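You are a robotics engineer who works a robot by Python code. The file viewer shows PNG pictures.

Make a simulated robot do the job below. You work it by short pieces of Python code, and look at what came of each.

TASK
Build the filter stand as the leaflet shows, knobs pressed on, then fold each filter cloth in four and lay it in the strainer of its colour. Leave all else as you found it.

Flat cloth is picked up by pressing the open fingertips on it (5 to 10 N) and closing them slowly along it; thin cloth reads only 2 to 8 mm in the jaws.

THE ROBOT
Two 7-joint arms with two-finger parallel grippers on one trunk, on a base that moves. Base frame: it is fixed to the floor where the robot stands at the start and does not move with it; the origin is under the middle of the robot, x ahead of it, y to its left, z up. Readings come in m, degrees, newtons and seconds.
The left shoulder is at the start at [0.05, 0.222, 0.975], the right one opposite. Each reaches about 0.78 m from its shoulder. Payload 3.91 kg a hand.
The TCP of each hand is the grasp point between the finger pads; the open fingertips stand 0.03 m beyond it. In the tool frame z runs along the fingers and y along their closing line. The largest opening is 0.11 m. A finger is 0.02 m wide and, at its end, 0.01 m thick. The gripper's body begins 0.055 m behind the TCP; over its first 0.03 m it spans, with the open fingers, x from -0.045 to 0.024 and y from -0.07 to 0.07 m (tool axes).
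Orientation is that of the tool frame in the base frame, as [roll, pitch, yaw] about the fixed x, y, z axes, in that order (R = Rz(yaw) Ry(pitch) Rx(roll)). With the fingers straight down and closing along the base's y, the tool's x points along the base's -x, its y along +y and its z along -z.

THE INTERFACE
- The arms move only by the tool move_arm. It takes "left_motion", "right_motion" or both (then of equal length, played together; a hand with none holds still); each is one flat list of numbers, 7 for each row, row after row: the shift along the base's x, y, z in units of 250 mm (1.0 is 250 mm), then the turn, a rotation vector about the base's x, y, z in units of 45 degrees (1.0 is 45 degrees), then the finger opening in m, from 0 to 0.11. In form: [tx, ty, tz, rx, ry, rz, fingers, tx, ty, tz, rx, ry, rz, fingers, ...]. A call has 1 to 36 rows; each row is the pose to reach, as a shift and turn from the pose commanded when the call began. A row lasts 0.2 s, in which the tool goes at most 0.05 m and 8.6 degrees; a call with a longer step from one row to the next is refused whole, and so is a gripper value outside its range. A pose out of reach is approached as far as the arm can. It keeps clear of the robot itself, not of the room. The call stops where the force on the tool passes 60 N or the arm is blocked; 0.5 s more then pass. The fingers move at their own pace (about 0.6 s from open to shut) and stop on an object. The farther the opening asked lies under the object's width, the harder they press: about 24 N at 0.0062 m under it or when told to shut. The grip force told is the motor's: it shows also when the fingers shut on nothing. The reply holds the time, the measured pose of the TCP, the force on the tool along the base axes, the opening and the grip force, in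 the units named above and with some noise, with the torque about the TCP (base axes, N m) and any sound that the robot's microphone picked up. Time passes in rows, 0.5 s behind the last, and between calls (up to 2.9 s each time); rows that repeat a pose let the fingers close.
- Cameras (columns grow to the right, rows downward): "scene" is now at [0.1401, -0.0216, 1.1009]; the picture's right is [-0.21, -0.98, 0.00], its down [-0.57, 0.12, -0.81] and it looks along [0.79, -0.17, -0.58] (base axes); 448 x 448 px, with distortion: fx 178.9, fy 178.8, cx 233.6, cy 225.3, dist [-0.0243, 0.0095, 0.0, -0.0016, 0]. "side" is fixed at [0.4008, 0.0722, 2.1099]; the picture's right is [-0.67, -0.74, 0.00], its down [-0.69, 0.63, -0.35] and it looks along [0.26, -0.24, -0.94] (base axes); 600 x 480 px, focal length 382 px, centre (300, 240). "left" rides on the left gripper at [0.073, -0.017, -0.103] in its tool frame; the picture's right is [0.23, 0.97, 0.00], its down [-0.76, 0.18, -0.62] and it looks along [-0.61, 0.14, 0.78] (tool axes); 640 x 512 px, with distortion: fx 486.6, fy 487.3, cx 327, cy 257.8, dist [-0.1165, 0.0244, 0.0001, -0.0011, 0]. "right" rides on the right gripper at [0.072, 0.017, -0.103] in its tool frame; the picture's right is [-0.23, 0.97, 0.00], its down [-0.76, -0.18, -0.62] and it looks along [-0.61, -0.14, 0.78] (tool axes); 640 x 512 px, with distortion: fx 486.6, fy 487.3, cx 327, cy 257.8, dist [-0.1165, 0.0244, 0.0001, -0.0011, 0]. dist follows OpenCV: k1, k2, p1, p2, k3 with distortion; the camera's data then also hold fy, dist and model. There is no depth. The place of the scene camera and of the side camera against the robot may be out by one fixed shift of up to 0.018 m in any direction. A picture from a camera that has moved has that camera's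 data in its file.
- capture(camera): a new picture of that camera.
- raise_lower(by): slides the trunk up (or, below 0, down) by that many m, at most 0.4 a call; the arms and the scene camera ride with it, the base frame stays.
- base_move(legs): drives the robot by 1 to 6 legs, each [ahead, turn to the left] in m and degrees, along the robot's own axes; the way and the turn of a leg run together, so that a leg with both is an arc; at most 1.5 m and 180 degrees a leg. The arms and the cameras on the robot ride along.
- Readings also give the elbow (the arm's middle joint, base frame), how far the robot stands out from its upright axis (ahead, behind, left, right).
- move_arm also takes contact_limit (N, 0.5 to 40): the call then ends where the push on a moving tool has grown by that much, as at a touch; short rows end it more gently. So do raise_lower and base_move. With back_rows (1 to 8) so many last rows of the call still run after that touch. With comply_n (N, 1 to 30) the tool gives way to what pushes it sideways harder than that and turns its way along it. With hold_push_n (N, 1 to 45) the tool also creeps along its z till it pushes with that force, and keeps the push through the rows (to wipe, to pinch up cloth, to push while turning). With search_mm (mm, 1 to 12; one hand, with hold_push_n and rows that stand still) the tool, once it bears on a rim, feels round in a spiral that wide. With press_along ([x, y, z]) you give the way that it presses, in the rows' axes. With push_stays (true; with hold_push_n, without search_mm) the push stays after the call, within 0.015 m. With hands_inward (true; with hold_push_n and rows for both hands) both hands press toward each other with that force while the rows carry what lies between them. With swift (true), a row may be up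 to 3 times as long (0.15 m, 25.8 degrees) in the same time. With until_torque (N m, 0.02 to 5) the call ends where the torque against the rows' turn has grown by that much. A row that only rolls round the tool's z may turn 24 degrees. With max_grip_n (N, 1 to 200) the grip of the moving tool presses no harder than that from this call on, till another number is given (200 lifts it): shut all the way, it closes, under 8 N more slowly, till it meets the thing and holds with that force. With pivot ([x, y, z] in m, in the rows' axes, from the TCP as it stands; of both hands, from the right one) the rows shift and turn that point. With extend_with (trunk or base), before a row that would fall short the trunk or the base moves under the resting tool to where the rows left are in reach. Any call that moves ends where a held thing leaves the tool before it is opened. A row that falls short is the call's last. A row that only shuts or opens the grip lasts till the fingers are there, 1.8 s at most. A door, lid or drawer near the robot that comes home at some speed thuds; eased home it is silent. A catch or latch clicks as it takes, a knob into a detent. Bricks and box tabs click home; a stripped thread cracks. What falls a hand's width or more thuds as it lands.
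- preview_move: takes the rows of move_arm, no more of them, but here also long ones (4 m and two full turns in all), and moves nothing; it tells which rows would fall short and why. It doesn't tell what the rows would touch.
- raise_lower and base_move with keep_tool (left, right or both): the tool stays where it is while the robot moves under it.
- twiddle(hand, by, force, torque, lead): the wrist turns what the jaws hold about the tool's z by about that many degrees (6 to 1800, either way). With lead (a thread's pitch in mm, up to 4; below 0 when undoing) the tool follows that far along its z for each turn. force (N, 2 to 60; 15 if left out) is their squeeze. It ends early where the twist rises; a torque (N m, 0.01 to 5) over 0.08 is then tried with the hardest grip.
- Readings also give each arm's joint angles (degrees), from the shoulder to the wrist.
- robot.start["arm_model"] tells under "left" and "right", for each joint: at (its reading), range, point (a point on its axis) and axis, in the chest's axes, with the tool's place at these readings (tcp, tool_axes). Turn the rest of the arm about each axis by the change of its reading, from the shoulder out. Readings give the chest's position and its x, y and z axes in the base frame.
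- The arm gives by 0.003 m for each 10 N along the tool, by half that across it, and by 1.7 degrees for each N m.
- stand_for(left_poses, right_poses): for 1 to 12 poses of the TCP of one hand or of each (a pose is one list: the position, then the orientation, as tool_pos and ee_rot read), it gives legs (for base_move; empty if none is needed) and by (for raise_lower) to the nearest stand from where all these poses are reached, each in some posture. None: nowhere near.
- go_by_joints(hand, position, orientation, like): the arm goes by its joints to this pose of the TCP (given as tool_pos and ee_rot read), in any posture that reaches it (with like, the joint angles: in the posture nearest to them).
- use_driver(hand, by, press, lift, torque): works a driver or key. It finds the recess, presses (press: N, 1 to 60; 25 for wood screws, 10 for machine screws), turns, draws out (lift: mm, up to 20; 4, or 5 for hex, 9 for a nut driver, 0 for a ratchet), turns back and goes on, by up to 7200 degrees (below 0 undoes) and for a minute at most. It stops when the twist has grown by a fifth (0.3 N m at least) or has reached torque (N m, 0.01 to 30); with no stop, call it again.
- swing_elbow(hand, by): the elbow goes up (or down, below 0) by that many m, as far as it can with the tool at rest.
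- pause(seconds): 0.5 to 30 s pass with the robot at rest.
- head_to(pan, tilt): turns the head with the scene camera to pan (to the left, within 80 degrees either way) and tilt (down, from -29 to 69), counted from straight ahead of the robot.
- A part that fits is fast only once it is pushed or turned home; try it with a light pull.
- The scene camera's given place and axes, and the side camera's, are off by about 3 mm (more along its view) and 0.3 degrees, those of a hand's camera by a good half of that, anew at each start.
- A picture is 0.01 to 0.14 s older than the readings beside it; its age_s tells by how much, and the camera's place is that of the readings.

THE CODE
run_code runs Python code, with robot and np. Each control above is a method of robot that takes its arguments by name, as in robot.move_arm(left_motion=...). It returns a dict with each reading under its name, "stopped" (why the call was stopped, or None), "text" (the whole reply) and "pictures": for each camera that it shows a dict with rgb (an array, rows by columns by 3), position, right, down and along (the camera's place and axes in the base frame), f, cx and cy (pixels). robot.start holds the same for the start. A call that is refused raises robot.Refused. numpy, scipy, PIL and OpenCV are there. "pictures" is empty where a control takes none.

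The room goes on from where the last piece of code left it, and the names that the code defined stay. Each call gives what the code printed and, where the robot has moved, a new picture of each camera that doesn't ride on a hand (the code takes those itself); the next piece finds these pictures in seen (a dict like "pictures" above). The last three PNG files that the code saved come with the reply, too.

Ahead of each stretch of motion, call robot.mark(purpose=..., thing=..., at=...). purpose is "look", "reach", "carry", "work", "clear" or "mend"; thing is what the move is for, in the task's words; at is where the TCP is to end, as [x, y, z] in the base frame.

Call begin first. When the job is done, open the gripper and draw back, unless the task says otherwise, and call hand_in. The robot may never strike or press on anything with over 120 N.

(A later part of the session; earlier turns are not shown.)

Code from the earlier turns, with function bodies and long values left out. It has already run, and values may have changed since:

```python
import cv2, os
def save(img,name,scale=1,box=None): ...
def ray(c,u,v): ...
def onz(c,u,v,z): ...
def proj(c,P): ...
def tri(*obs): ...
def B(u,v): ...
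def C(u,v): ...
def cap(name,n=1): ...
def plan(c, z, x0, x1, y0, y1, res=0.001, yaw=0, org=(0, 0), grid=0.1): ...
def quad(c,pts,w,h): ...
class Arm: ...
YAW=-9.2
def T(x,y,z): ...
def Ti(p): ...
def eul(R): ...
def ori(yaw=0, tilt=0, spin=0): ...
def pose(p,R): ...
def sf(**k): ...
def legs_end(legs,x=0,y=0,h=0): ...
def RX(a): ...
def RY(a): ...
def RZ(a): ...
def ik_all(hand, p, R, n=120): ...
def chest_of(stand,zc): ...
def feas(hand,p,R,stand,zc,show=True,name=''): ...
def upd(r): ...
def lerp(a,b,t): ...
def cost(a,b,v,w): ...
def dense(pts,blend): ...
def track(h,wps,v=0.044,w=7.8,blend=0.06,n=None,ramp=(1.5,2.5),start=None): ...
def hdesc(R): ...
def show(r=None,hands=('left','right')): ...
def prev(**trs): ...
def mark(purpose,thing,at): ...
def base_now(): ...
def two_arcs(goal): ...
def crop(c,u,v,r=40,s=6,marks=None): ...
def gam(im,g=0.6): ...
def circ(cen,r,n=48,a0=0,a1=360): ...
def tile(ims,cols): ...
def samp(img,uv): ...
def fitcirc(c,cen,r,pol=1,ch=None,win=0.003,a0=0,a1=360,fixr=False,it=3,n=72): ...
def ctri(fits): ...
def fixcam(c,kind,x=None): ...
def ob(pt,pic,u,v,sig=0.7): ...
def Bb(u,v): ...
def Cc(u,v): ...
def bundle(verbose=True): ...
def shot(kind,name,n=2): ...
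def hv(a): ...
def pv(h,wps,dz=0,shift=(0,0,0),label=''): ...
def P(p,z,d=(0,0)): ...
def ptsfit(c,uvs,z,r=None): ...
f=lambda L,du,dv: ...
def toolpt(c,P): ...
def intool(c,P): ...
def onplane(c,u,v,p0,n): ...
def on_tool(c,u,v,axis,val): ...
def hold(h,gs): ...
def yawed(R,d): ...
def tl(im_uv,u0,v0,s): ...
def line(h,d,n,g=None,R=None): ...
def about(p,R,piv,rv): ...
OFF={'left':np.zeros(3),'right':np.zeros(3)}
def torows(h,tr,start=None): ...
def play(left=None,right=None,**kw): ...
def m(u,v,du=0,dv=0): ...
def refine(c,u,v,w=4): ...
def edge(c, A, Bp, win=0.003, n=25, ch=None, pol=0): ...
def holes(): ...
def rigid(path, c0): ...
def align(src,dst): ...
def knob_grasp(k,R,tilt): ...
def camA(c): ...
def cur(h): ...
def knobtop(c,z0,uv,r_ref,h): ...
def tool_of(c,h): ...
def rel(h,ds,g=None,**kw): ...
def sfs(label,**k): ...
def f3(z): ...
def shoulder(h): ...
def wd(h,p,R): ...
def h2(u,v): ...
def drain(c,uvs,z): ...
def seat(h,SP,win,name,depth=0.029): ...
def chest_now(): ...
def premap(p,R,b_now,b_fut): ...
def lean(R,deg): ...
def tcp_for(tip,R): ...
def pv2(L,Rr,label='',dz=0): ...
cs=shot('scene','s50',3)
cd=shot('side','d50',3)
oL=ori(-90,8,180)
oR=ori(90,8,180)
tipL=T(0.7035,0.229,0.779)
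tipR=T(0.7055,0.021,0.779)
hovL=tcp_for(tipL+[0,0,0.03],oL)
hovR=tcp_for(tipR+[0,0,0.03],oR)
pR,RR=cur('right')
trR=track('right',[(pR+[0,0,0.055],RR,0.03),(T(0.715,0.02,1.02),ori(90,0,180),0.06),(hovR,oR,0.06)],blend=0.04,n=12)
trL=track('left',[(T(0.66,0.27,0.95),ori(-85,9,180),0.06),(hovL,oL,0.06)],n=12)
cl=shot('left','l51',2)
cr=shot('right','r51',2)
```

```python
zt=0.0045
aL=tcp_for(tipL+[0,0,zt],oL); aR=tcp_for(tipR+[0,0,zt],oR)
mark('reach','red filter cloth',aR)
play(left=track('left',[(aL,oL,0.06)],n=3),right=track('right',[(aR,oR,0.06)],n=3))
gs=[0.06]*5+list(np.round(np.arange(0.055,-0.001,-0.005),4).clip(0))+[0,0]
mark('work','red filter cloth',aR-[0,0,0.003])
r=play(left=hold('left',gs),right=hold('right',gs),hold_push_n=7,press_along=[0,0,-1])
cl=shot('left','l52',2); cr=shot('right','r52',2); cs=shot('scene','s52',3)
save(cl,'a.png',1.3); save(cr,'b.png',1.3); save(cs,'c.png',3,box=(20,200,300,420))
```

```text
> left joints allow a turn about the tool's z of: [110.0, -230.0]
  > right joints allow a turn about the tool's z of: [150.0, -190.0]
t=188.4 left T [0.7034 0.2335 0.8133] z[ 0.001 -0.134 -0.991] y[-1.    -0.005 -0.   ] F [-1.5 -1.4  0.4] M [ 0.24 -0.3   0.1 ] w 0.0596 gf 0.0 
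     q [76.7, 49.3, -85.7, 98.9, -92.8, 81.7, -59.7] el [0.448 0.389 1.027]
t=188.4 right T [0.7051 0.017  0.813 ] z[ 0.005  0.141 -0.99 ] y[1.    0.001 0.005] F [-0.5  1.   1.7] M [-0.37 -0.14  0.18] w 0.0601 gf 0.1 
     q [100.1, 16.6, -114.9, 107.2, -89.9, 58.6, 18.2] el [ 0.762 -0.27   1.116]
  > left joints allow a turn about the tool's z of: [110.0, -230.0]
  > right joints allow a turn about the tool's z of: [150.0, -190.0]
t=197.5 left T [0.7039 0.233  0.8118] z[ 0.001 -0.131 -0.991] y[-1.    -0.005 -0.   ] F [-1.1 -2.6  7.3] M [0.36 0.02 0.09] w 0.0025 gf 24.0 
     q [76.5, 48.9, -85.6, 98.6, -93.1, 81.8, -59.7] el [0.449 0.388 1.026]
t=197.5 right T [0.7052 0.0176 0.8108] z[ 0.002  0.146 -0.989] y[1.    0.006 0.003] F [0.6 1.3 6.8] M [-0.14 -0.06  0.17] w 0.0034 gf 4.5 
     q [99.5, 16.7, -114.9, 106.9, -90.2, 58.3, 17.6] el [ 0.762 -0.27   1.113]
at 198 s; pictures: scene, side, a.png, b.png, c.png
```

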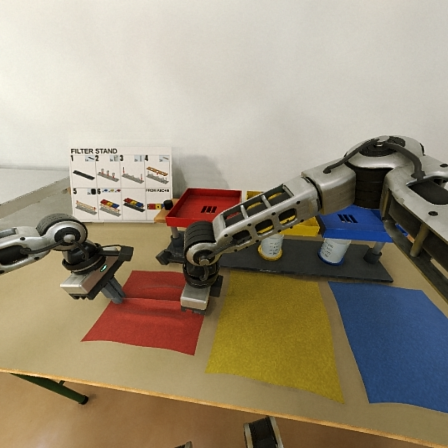

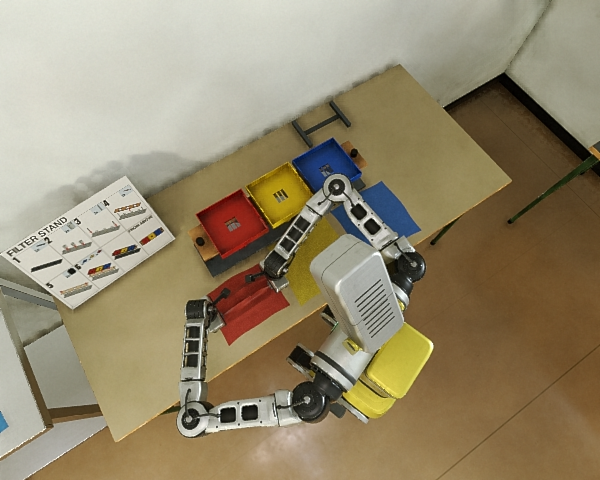

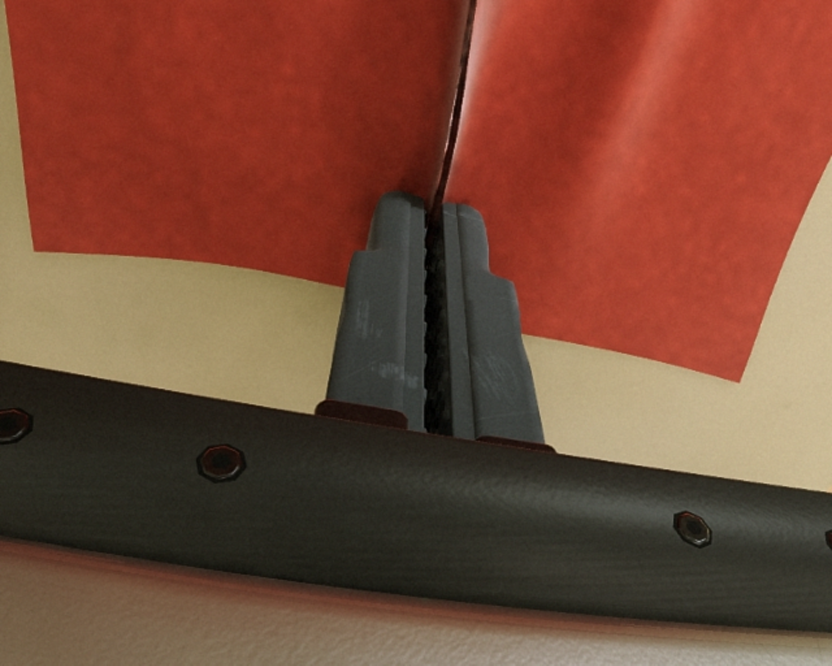

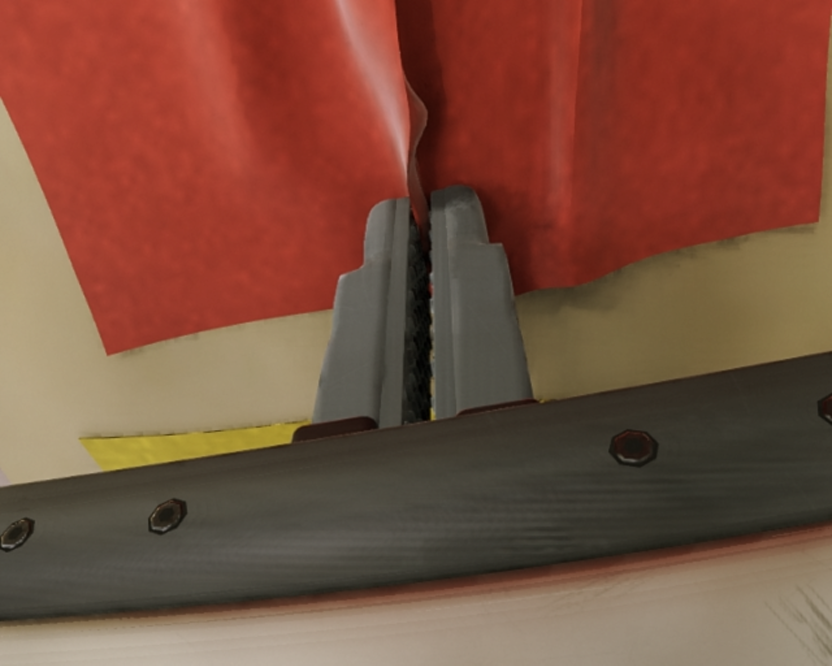

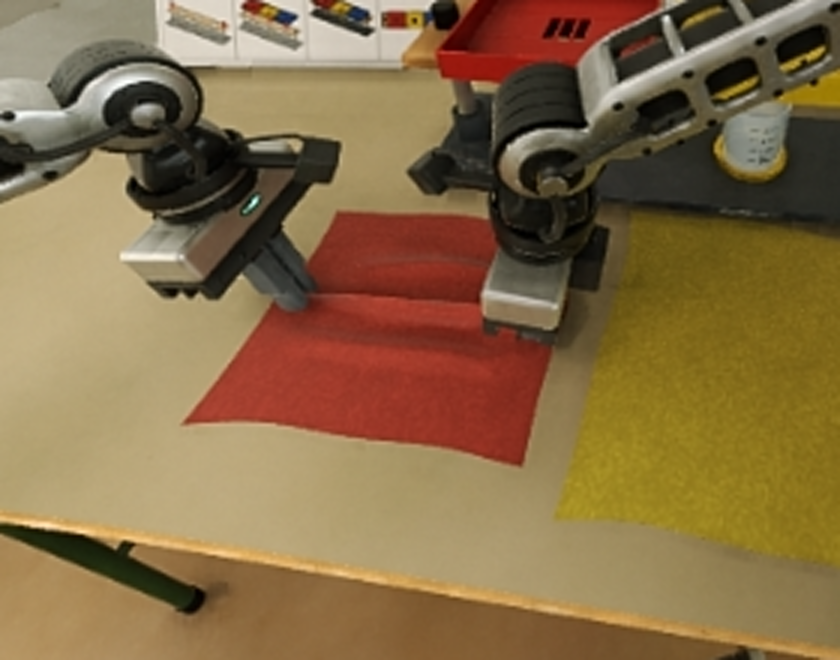

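```python
cd=shot('side','d52',3)
save(np.hstack([plan(c,0.780,0.54,0.87,-0.06,0.31,0.0006,yaw=YAW,grid=0.05) for c in (cl,cr)]),'a.png')
save(np.hstack([plan(c,0.780,0.54,0.87,-0.06,0.31,0.0006,yaw=YAW,grid=0.05) for c in (cs,cd)]),'b.png')
for c,pts in ((cl,[(34,251),(740,382)]),(cr,[(107,355),(819,222)])):
    print([Ti(onz(c,(u+0.5)/1.3-0.5,(v+0.5)/1.3-0.5,0.780)).round(4) for u,v in pts])
```

```text
[array([0.7979, 0.2541, 0.78  ]), array([0.6035, 0.2536, 0.78  ])]
[array([0.6082, 0.0049, 0.78  ]), array([0.8007, 0.0051, 0.78  ])]
at 198 s; pictures: a.png, b.png
```

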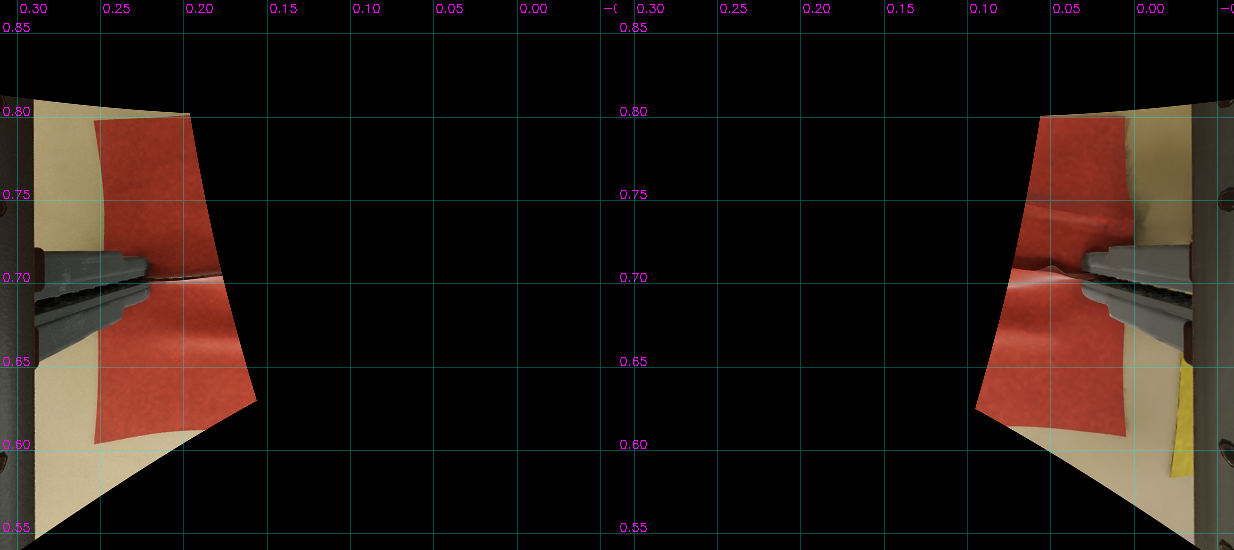

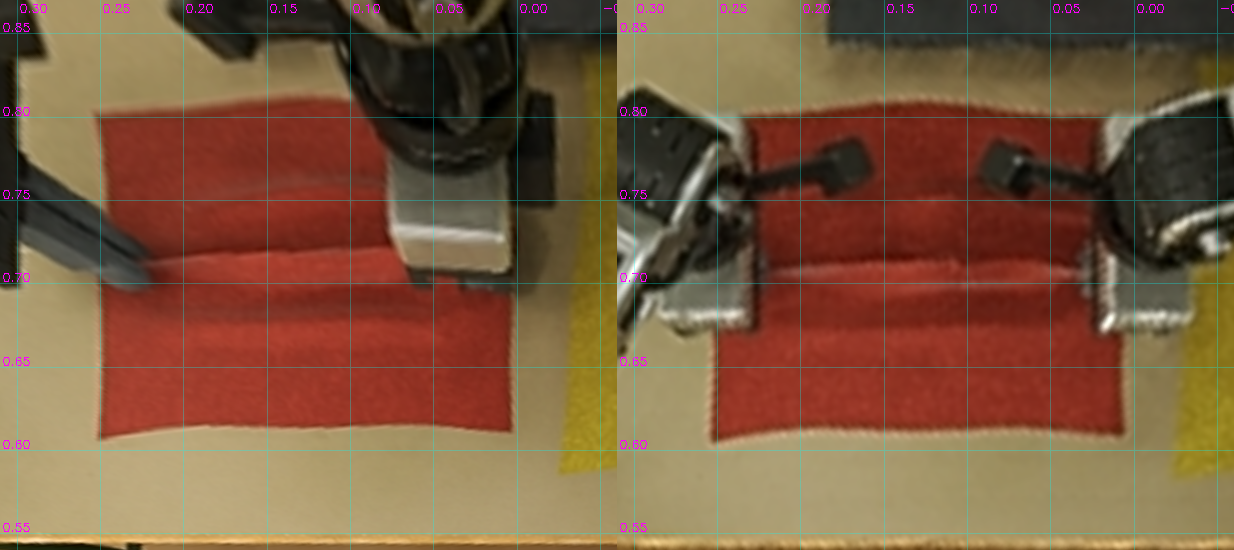

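```python
OFF['left']=np.array([0,0,-0.003]);OFF['right']=np.array([0,0,-0.003])
def both(wps,n=None,**kw):
    # wps: (tipL, tipR, lean, grip)
    L=[(tcp_for(a,lean(oL,l)),lean(oL,l),g) for a,b,l,g in wps]; Rr=[(tcp_for(b,lean(oR,l)),lean(oR,l),g) for a,b,l,g in wps]
    if n is None: n=max(len(track('left',L,**kw)),len(track('right',Rr,**kw)))
    return track('left',L,n=n,**kw),track('right',Rr,n=n,**kw)
def tp(dx,z): return (tipL+T(dx,0,0))*[1,1,0]+[0,0,z],(tipR+T(dx,0,0))*[1,1,0]+[0,0,z]
a,b=both([(*tp(0,0.85),3,0),(*tp(0.04,0.905),10,0)],v=0.02)
print(len(a)); prev(left=a,right=b)
mark('work','red filter cloth',b[-1][0])
r=play(left=a,right=b)
cl=shot('left','l53',2); cr=shot('right','r53',2); cs=shot('scene','s53',3)
save(cl,'a.png',1.3); save(cr,'b.png',1.3); save(cs,'c.png',3,box=(20,160,300,400))
```

```text
9
PREVIEW {'left': 9, 'right': 9} every row is in reach
  > left joints allow a turn about the tool's z of: [110.0, -230.0]
  > right joints allow a turn about the tool's z of: [160.0, -180.0]
t=199.9 left T [0.738  0.2335 0.9344] z[ 0.168 -0.144 -0.975] y[-0.985  0.003 -0.17 ] F [ 0.9 -2.4  0.5] M [0.03 0.18 0.06] w 0.0025 gf 24.2 
     q [86.8, 48.8, -77.3, 99.1, -88.4, 87.9, -59.7] el [0.454 0.39  1.068]
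t=199.9 right T [0.741  0.0162 0.9341] z[ 0.169  0.137 -0.976] y[ 0.985 -0.004  0.17 ] F [-0.2  0.7 -0.2] M [-0.05 -0.04  0.03] w 0.0029 gf 4.0 
     q [113.8, 19.5, -107.3, 107.5, -82.5, 69.9, 14.2] el [ 0.745 -0.29   1.186]
at 200 s; pictures: scene, side, a.png, b.png, c.png
```

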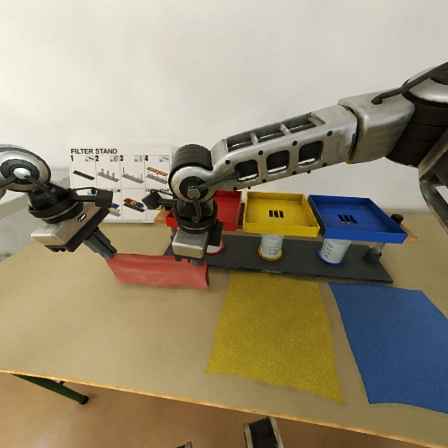

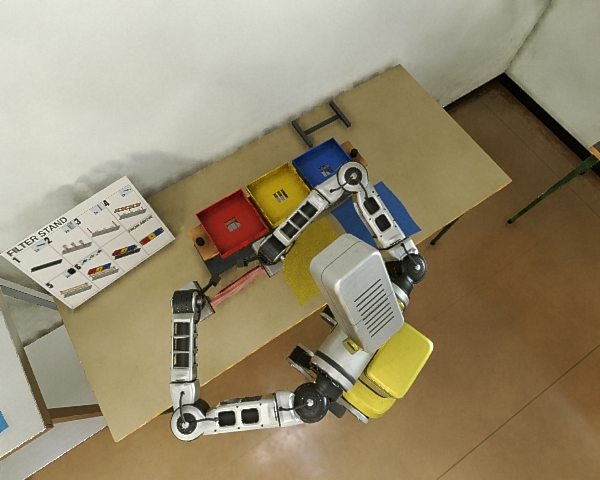

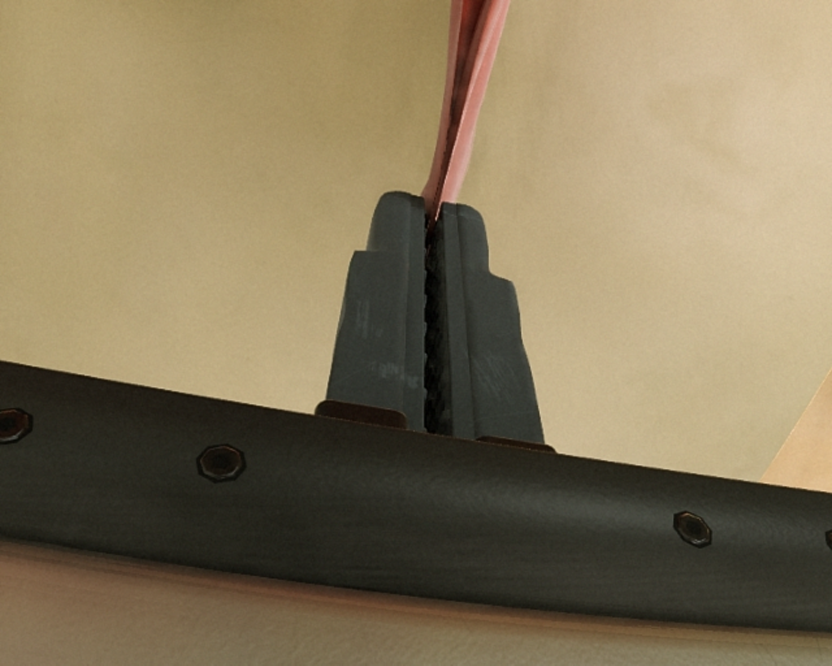

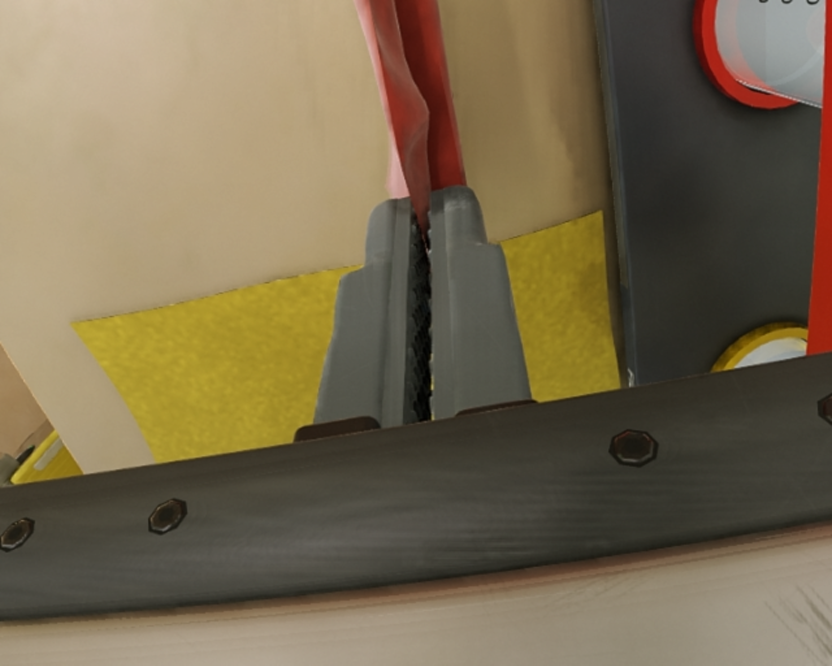

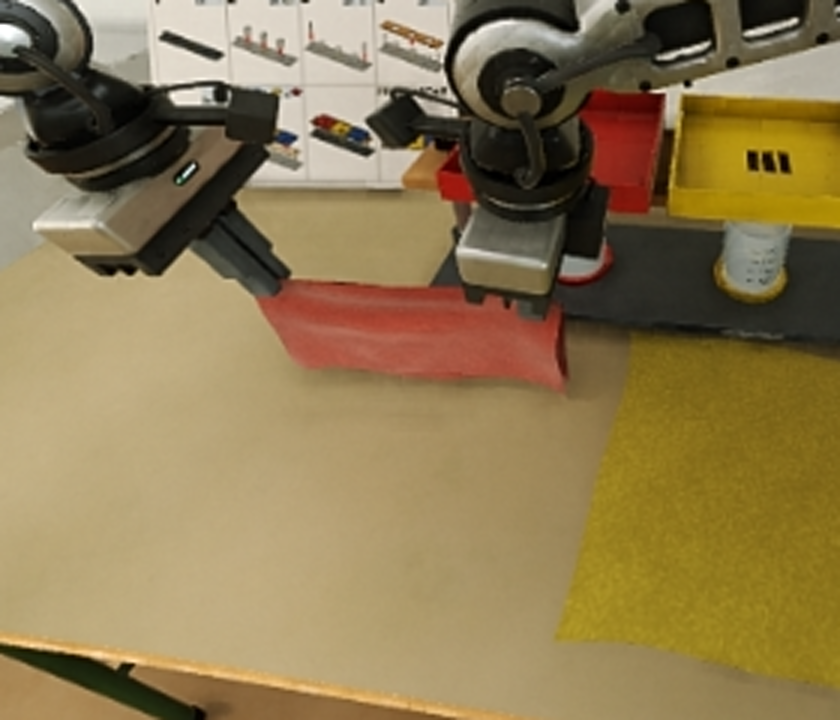

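```python
def onx(c,u,v,x):
    p=np.array(c['position']); q=onz(c,u,v,0.5); a=Ti(p); b=Ti(q); t=(x-a[0])/(b[0]-a[0]); return a+t*(b-a)
for u,v in [(300,366),(565,390),(430,378),(290,280),(400,285),(258,297)]:
    print(onx(cs,(u+0.5)/3-0.5+20,(v+0.5)/3-0.5+160,0.743).round(4))
cd=shot('side','d53',4)
save(cd,'a.png',7,box=(185,235,305,335))
save(gam(cl['rgb'],0.8) if 'gam' in globals() else cl,'b.png',3,box=(260,0,480,220))
save(cr,'c.png',3,box=(220,0,440,220))
```

```text
[0.743  0.2437 0.804 ]
[0.743  0.0025 0.8117]
[0.743  0.1213 0.8078]
[0.743  0.2072 0.9144]
[0.743  0.117  0.9201]
[0.743  0.2444 0.8912]
at 200 s; pictures: a.png, b.png, c.png
```

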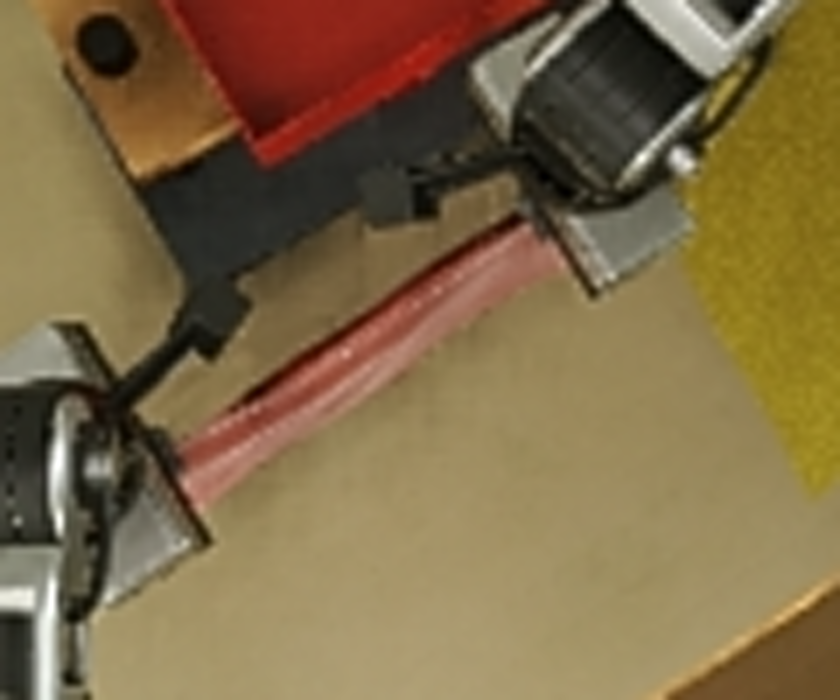

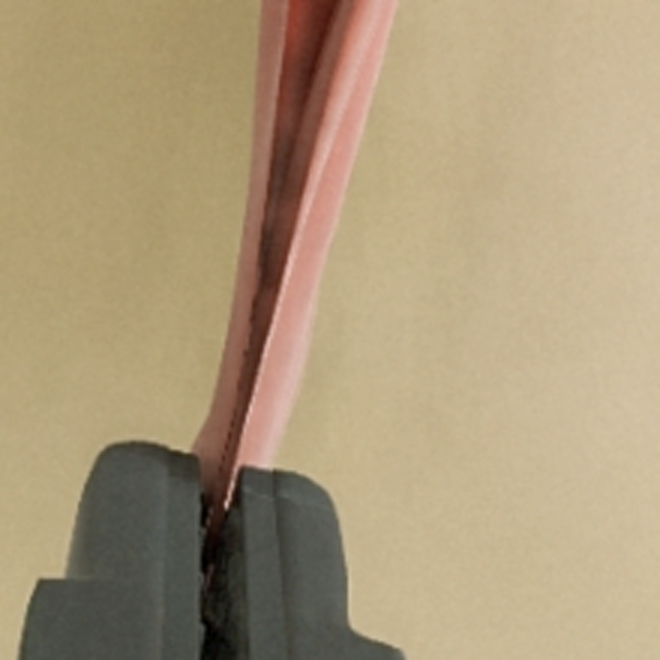

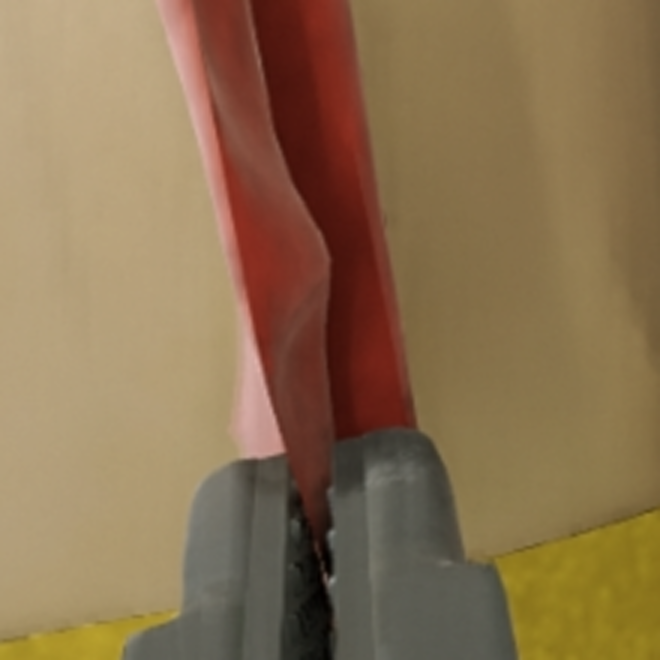

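```python
a,b=both([(*tp(0.030,0.880),12,0),(*tp(-0.055,0.806),22,0),(*tp(-0.075,0.793),25,0)],v=0.016,blend=0.02)
print(len(a)); prev(left=a,right=b)
mark('work','red filter cloth',b[-1][0])
r=play(left=a,right=b)
cl=shot('left','l54',2); cr=shot('right','r54',2); cs=shot('scene','s54',3); cd=shot('side','d54',3)
save(np.hstack([cl['rgb'],cr['rgb']]),'a.png'); save(cs,'c.png',3,box=(0,200,300,420))
save(np.hstack([plan(c,0.782,0.54,0.87,-0.06,0.31,0.0006,yaw=YAW,grid=0.05) for c in (cs,cd)]),'b.png')
```

```text
13
PREVIEW {'left': 13, 'right': 13} every row is in reach
  > left joints allow a turn about the tool's z of: [120.0, -220.0]
  > right joints allow a turn about the tool's z of: [140.0, -160.0]
t=203.3 left T [0.6158 0.2331 0.8191] z[ 0.416 -0.142 -0.898] y[-0.907  0.001 -0.421] F [-0.1 -2.4  0.8] M [0.3  0.11 0.33] w 0.0025 gf 23.8 
     q [65.2, 78.0, -83.5, 133.4, -115.7, 56.1, -50.8] el [0.301 0.417 1.042]
t=203.3 right T [0.6173 0.0166 0.8197] z[ 0.42   0.141 -0.897] y[0.906 0.001 0.424] F [ 2.  -0.3  1.2] M [0.32 0.36 0.15] w 0.0029 gf 3.8 
     q [106.7, -5.1, -118.1, 124.6, -113.9, 74.0, 62.5] el [ 0.724 -0.164  1.15 ]
at 203 s; pictures: scene, side, a.png, c.png, b.png
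```

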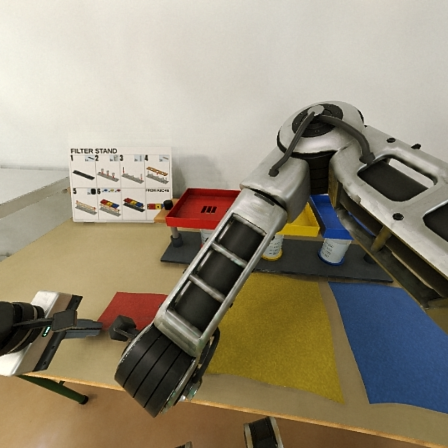

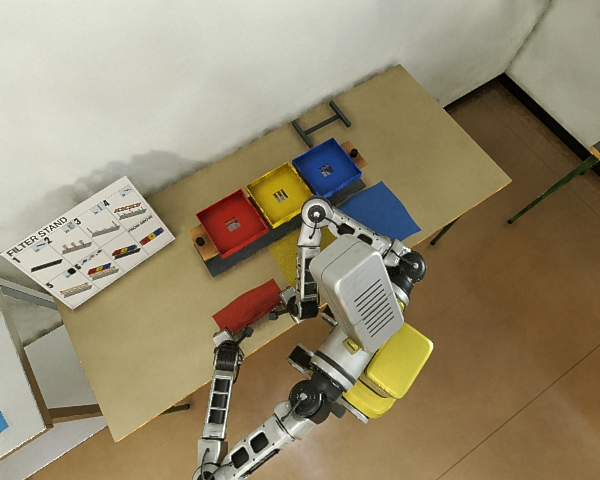

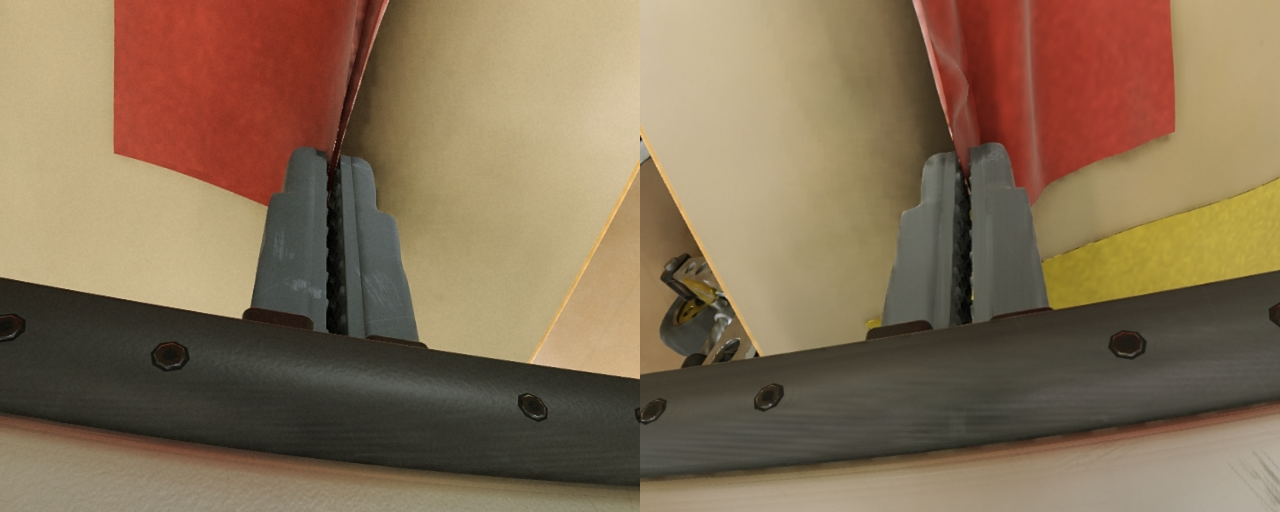

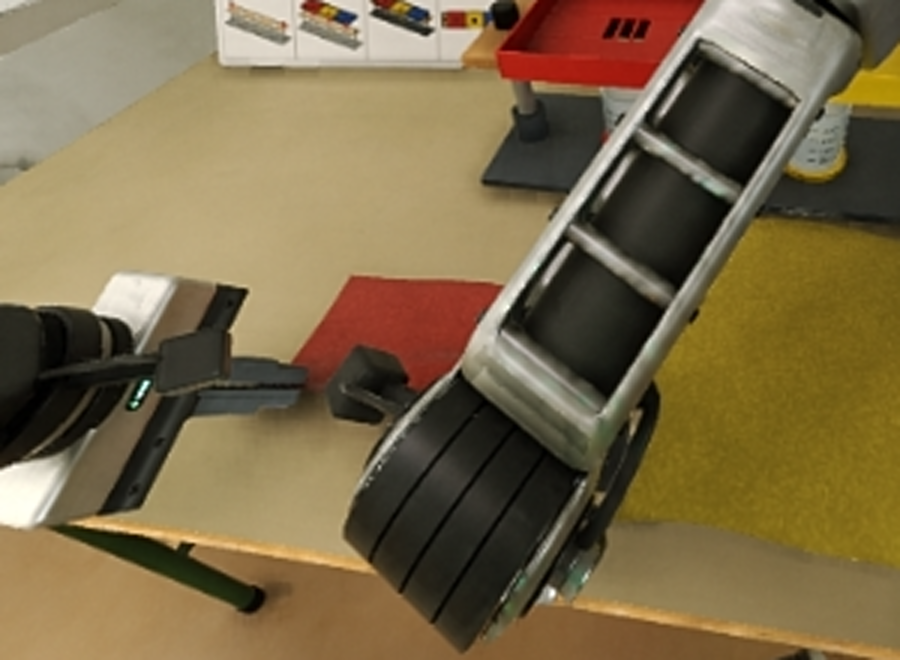

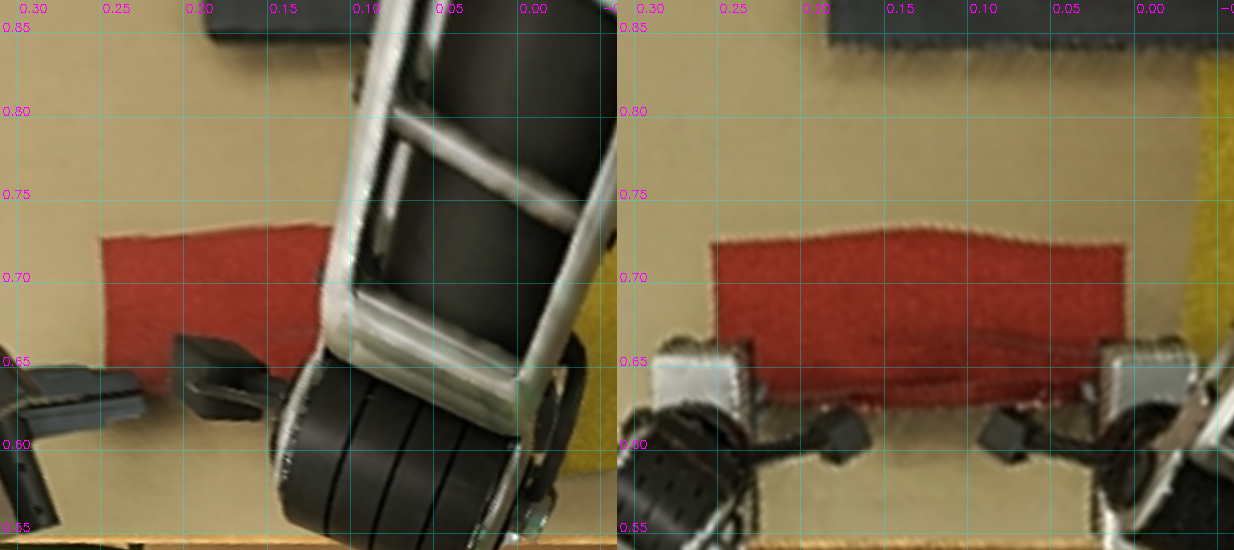

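```python
print(shoulder('left'),Ti(shoulder('left')),Ti(shoulder('right')),base_now())
def W(x,y,z,R,g=None): return (tcp_for(T(x,y,z),R),R) if g is None else (tcp_for(T(x,y,z),R),R,g)
for h,y2,y3 in (('right',0,90),('right',180,90),('right',0,-90),('left',0,-90),('left',0,90)):
  for l1,l2 in ((35,30),(45,35)):
    o2=ori(y2,0,180); o3=ori(y3,0,180); om=ori((y2+y3)/2,0,180)
    w=[W(0.62,0.03 if h=='right' else 0.22,0.84,lean(oR if h=='right' else oL,15)),W(0.67,0.128,0.82,o2),W(0.67,0.128,0.78,o2),W(0.68,0.12,0.92,o2),W(0.72,0.08,1.07,lean(om,20)),W(0.82,0.033,1.09,lean(o3,l1)),W(0.97,0.033,1.075,lean(o3,l1)),W(0.97,0.033,1.04,lean(o3,l1)),W(0.87,0.033,0.955,lean(o3,l2))]
    pv(h,w,label=f'{y2} {y3} {l1}')
```

```text
[0.3388 0.0678 1.0741] [0.3236 0.1211 1.0741] [ 0.4682 -0.2991  1.0741] (np.float64(0.3487534150968207), np.float64(-0.10549798793486402), 19.2)
0 90 35 right every row is in reach
0 90 45 right every row is in reach
180 90 35 right every row is in reach
180 90 45 right every row is in reach
0 -90 35 right every row is in reach
0 -90 45 right right hand would fall short: row 6, 7, 9 (row 6: the arm would meet the robot's body; short by 0.021 m and 11.0 degrees; another posture of the arm reaches the last pose; with extend_with the robot looks for a place from which the rows are in reach)
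0 -90 35 left every row is in reach
0 -90 45 left every row is in reach
0 90 35 left every row is in reach
0 90 45 left every row is in reach
at 203 s; pictures: scene, side
```

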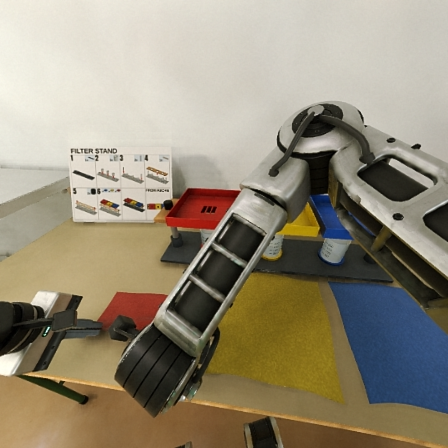

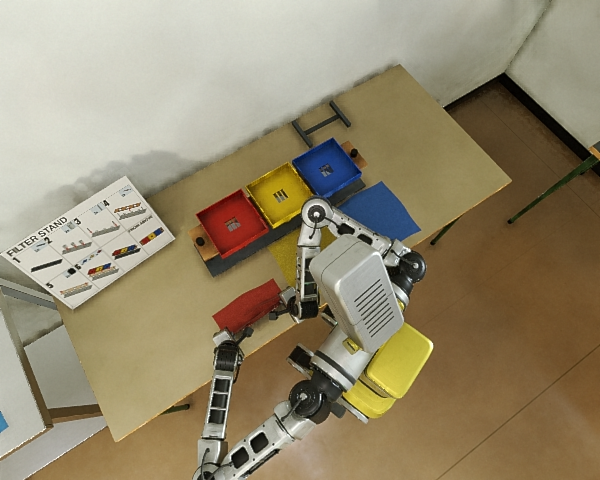

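```python
pL,RL=cur('left');pR,RR=cur('right')
o2=ori(0,0,180)
def relrows(p,R):
    return [(p,R,0.012),(p+T(-0.002,0,0.001),R,0.022),(p+T(-0.008,0,0.003),R,0.024),(p+T(-0.017,0,0.009),R,0.024)]
a0=relrows(pL,RL);b0=relrows(pR,RR)
a1=track('left',[(pL+T(-0.028,0,0.035),RL,0.03),W(0.63,0.19,0.86,lean(ori(-50,4,180),12),0.045),W(0.668,0.128,0.835,o2,0.045)],start=a0[-1],ramp=(0.5,2.5),blend=0.03)
b1=track('right',[(pR+T(-0.028,0,0.035),RR,0.03),W(0.67,-0.08,0.87,lean(oR,8),0.045),W(0.72,-0.18,0.87,oR,0.045)],start=b0[-1],ramp=(0.5,2.5),blend=0.03,n=len(a1))
print(len(a1)); prev(left=a0+a1,right=b0+b1)
```

```text
15
PREVIEW {'left': 19, 'right': 19} every row is in reach
at 203 s; pictures: scene, side
```

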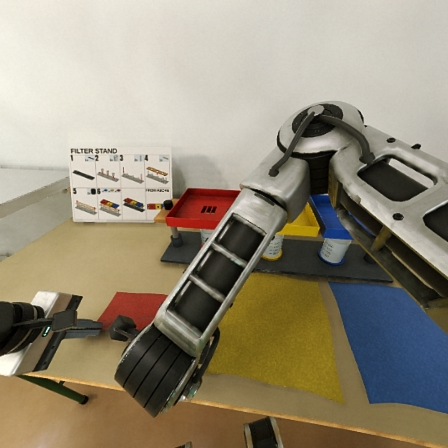

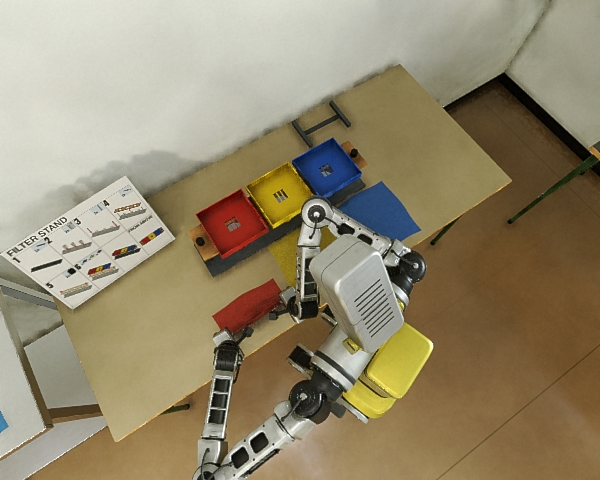

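```python
a0=relrows(pL,RL)+[(pL+T(-0.024,0,0.022),RL,0.024)];b0=relrows(pR,RR)+[(pR+T(-0.024,0,0.022),RR,0.024)]
mark('clear','red filter cloth',a0[-1][0])
play(left=a0,right=b0,quiet=True)
cl0=shot('left','l55',2); cr0=shot('right','r55',2)
a1=track('left',[W(0.625,0.195,0.86,lean(ori(-55,4,180),14),0.045),W(0.668,0.128,0.835,o2,0.045)],blend=0.03)
b1=track('right',[W(0.64,-0.04,0.87,lean(oR,14),0.045),W(0.72,-0.18,0.87,oR,0.045)],blend=0.04,n=len(a1))
mark('reach','red filter cloth',a1[-1][0])
play(left=a1,right=b1)
cl=shot('left','l56',2); cs=shot('scene','s56',3); cd=shot('side','d56',3)
save(np.hstack([cl0['rgb'],cr0['rgb']]),'a.png'); save(np.hstack([cl['rgb'],cv2.resize(cs['rgb'][220:420,40:290],(640,512),interpolation=cv2.INTER_CUBIC)]),'c.png')
save(np.hstack([plan(c,0.782,0.54,0.80,-0.04,0.29,0.0007,yaw=YAW,grid=0.05) for c in (cl,cs,cd)]),'b.png')
```

```text
> left joints allow a turn about the tool's z of: [230.0, -120.0]
  > right joints allow a turn about the tool's z of: [180.0, -170.0]
t=208.6 left T [0.6685 0.1281 0.8649] z[-0.002 -0.    -1.   ] y[ 0.002 -1.    -0.   ] F [-0.5 -1.   0.1] M [ 0.1  -0.15 -0.08] w 0.0461 gf 0.0 
     q [77.2, 37.8, -79.4, 115.4, -97.9, 96.7, 57.3] el [0.498 0.358 1.024]
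t=208.6 right T [ 0.7202 -0.1845  0.8994] z[-0.     0.137 -0.991] y[1.    0.002 0.   ] F [0.3 0.4 1.1] M [-0.37  0.03  0.07] w 0.0448 gf 0.1 
     q [116.1, 62.4, -116.0, 133.5, -82.6, 72.2, -3.4] el [ 0.686 -0.495  1.135]
at 209 s; pictures: scene, side, a.png, c.png, b.png
```

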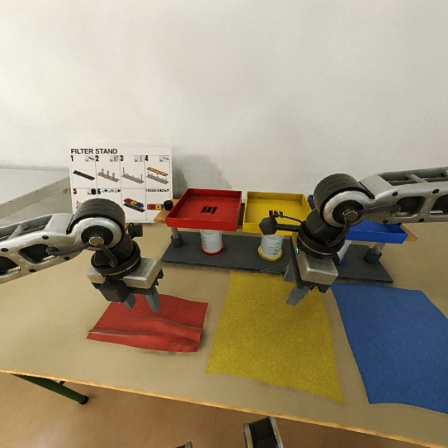

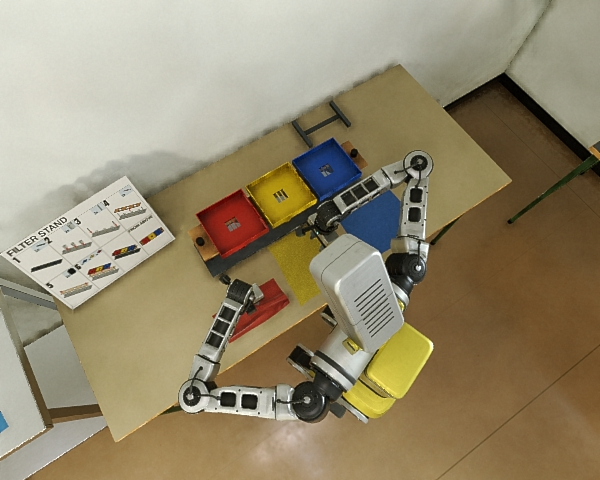

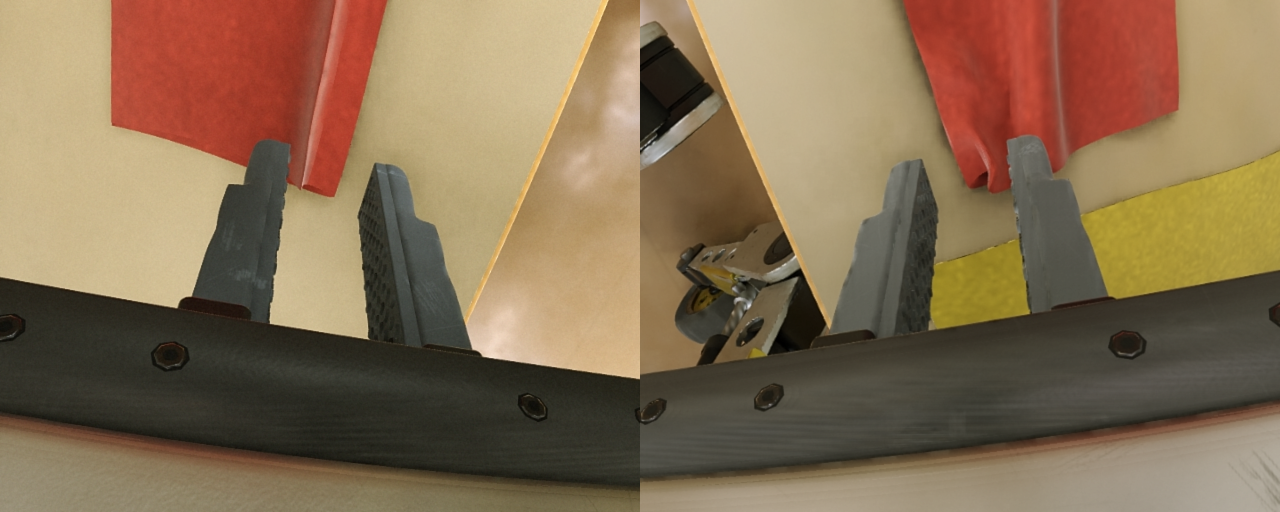

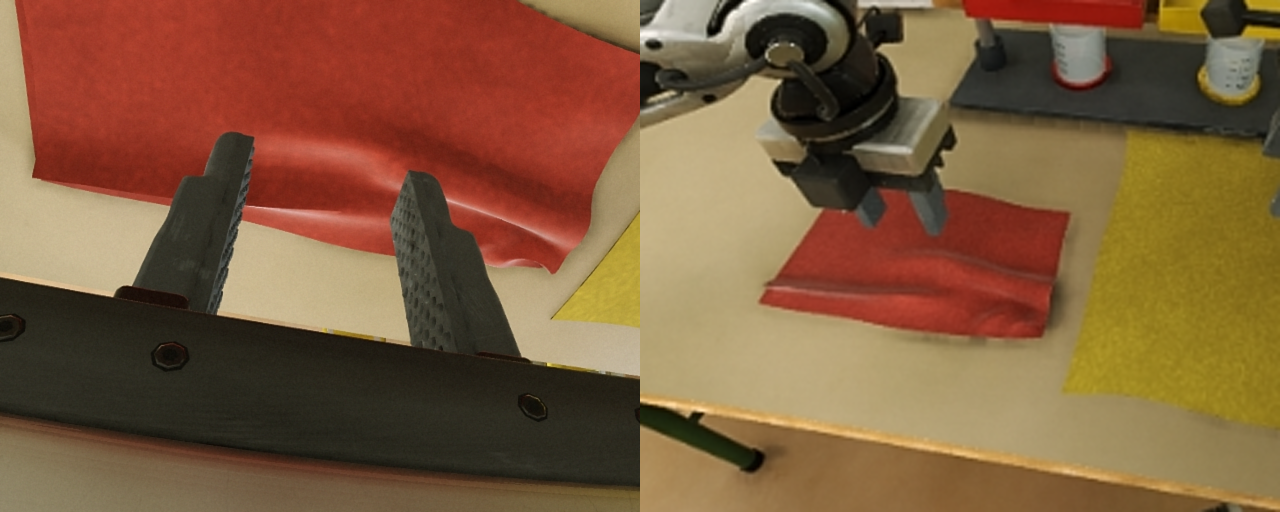

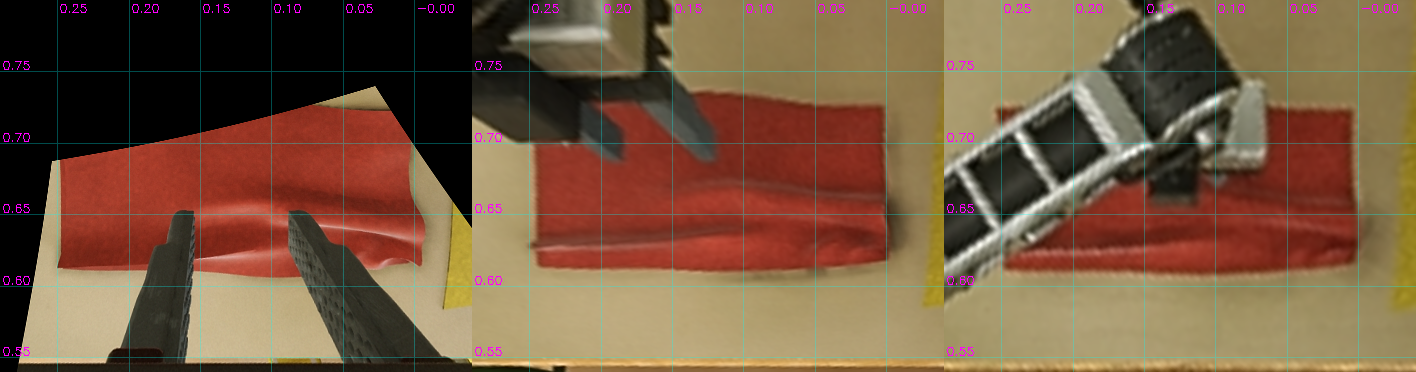

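```python
tip2=T(0.669,0.127,0.779)
aL=tcp_for(tip2+[0,0,0.005],o2)
mark('reach','red filter cloth',aL)
play(left=track('left',[(aL,o2,0.045)],n=4),quiet=True)
gs=[0.045]*5+[0.037,0.029,0.021,0.013,0,0]
mark('work','red filter cloth',aL-[0,0,0.003])
r=play(left=hold('left',gs),hold_push_n=8,press_along=[0,0,-1])
cl=shot('left','l57',2); cs=shot('scene','s57',3); cd=shot('side','d57',3)
save(np.hstack([cl['rgb'],cv2.resize(cs['rgb'][220:420,40:290],(640,512),interpolation=cv2.INTER_CUBIC)]),'c.png')
save(np.hstack([plan(c,0.782,0.54,0.80,-0.04,0.29,0.0007,yaw=YAW,grid=0.05) for c in (cl,cs,cd)]),'b.png')
```

```text
> left joints allow a turn about the tool's z of: [230.0, -120.0]
t=213.1 left T [0.6694 0.1267 0.8112] z[ 0.003 -0.002 -1.   ] y[ 0.003 -1.     0.002] F [-1.5 -1.3  7.6] M [ 0.3  -0.12  0.06] w 0.0095 gf 23.3 
     q [71.5, 37.6, -83.3, 113.5, -105.3, 91.3, 56.0] el [0.493 0.354 0.999]
at 213 s; pictures: scene, side, c.png, b.png
```

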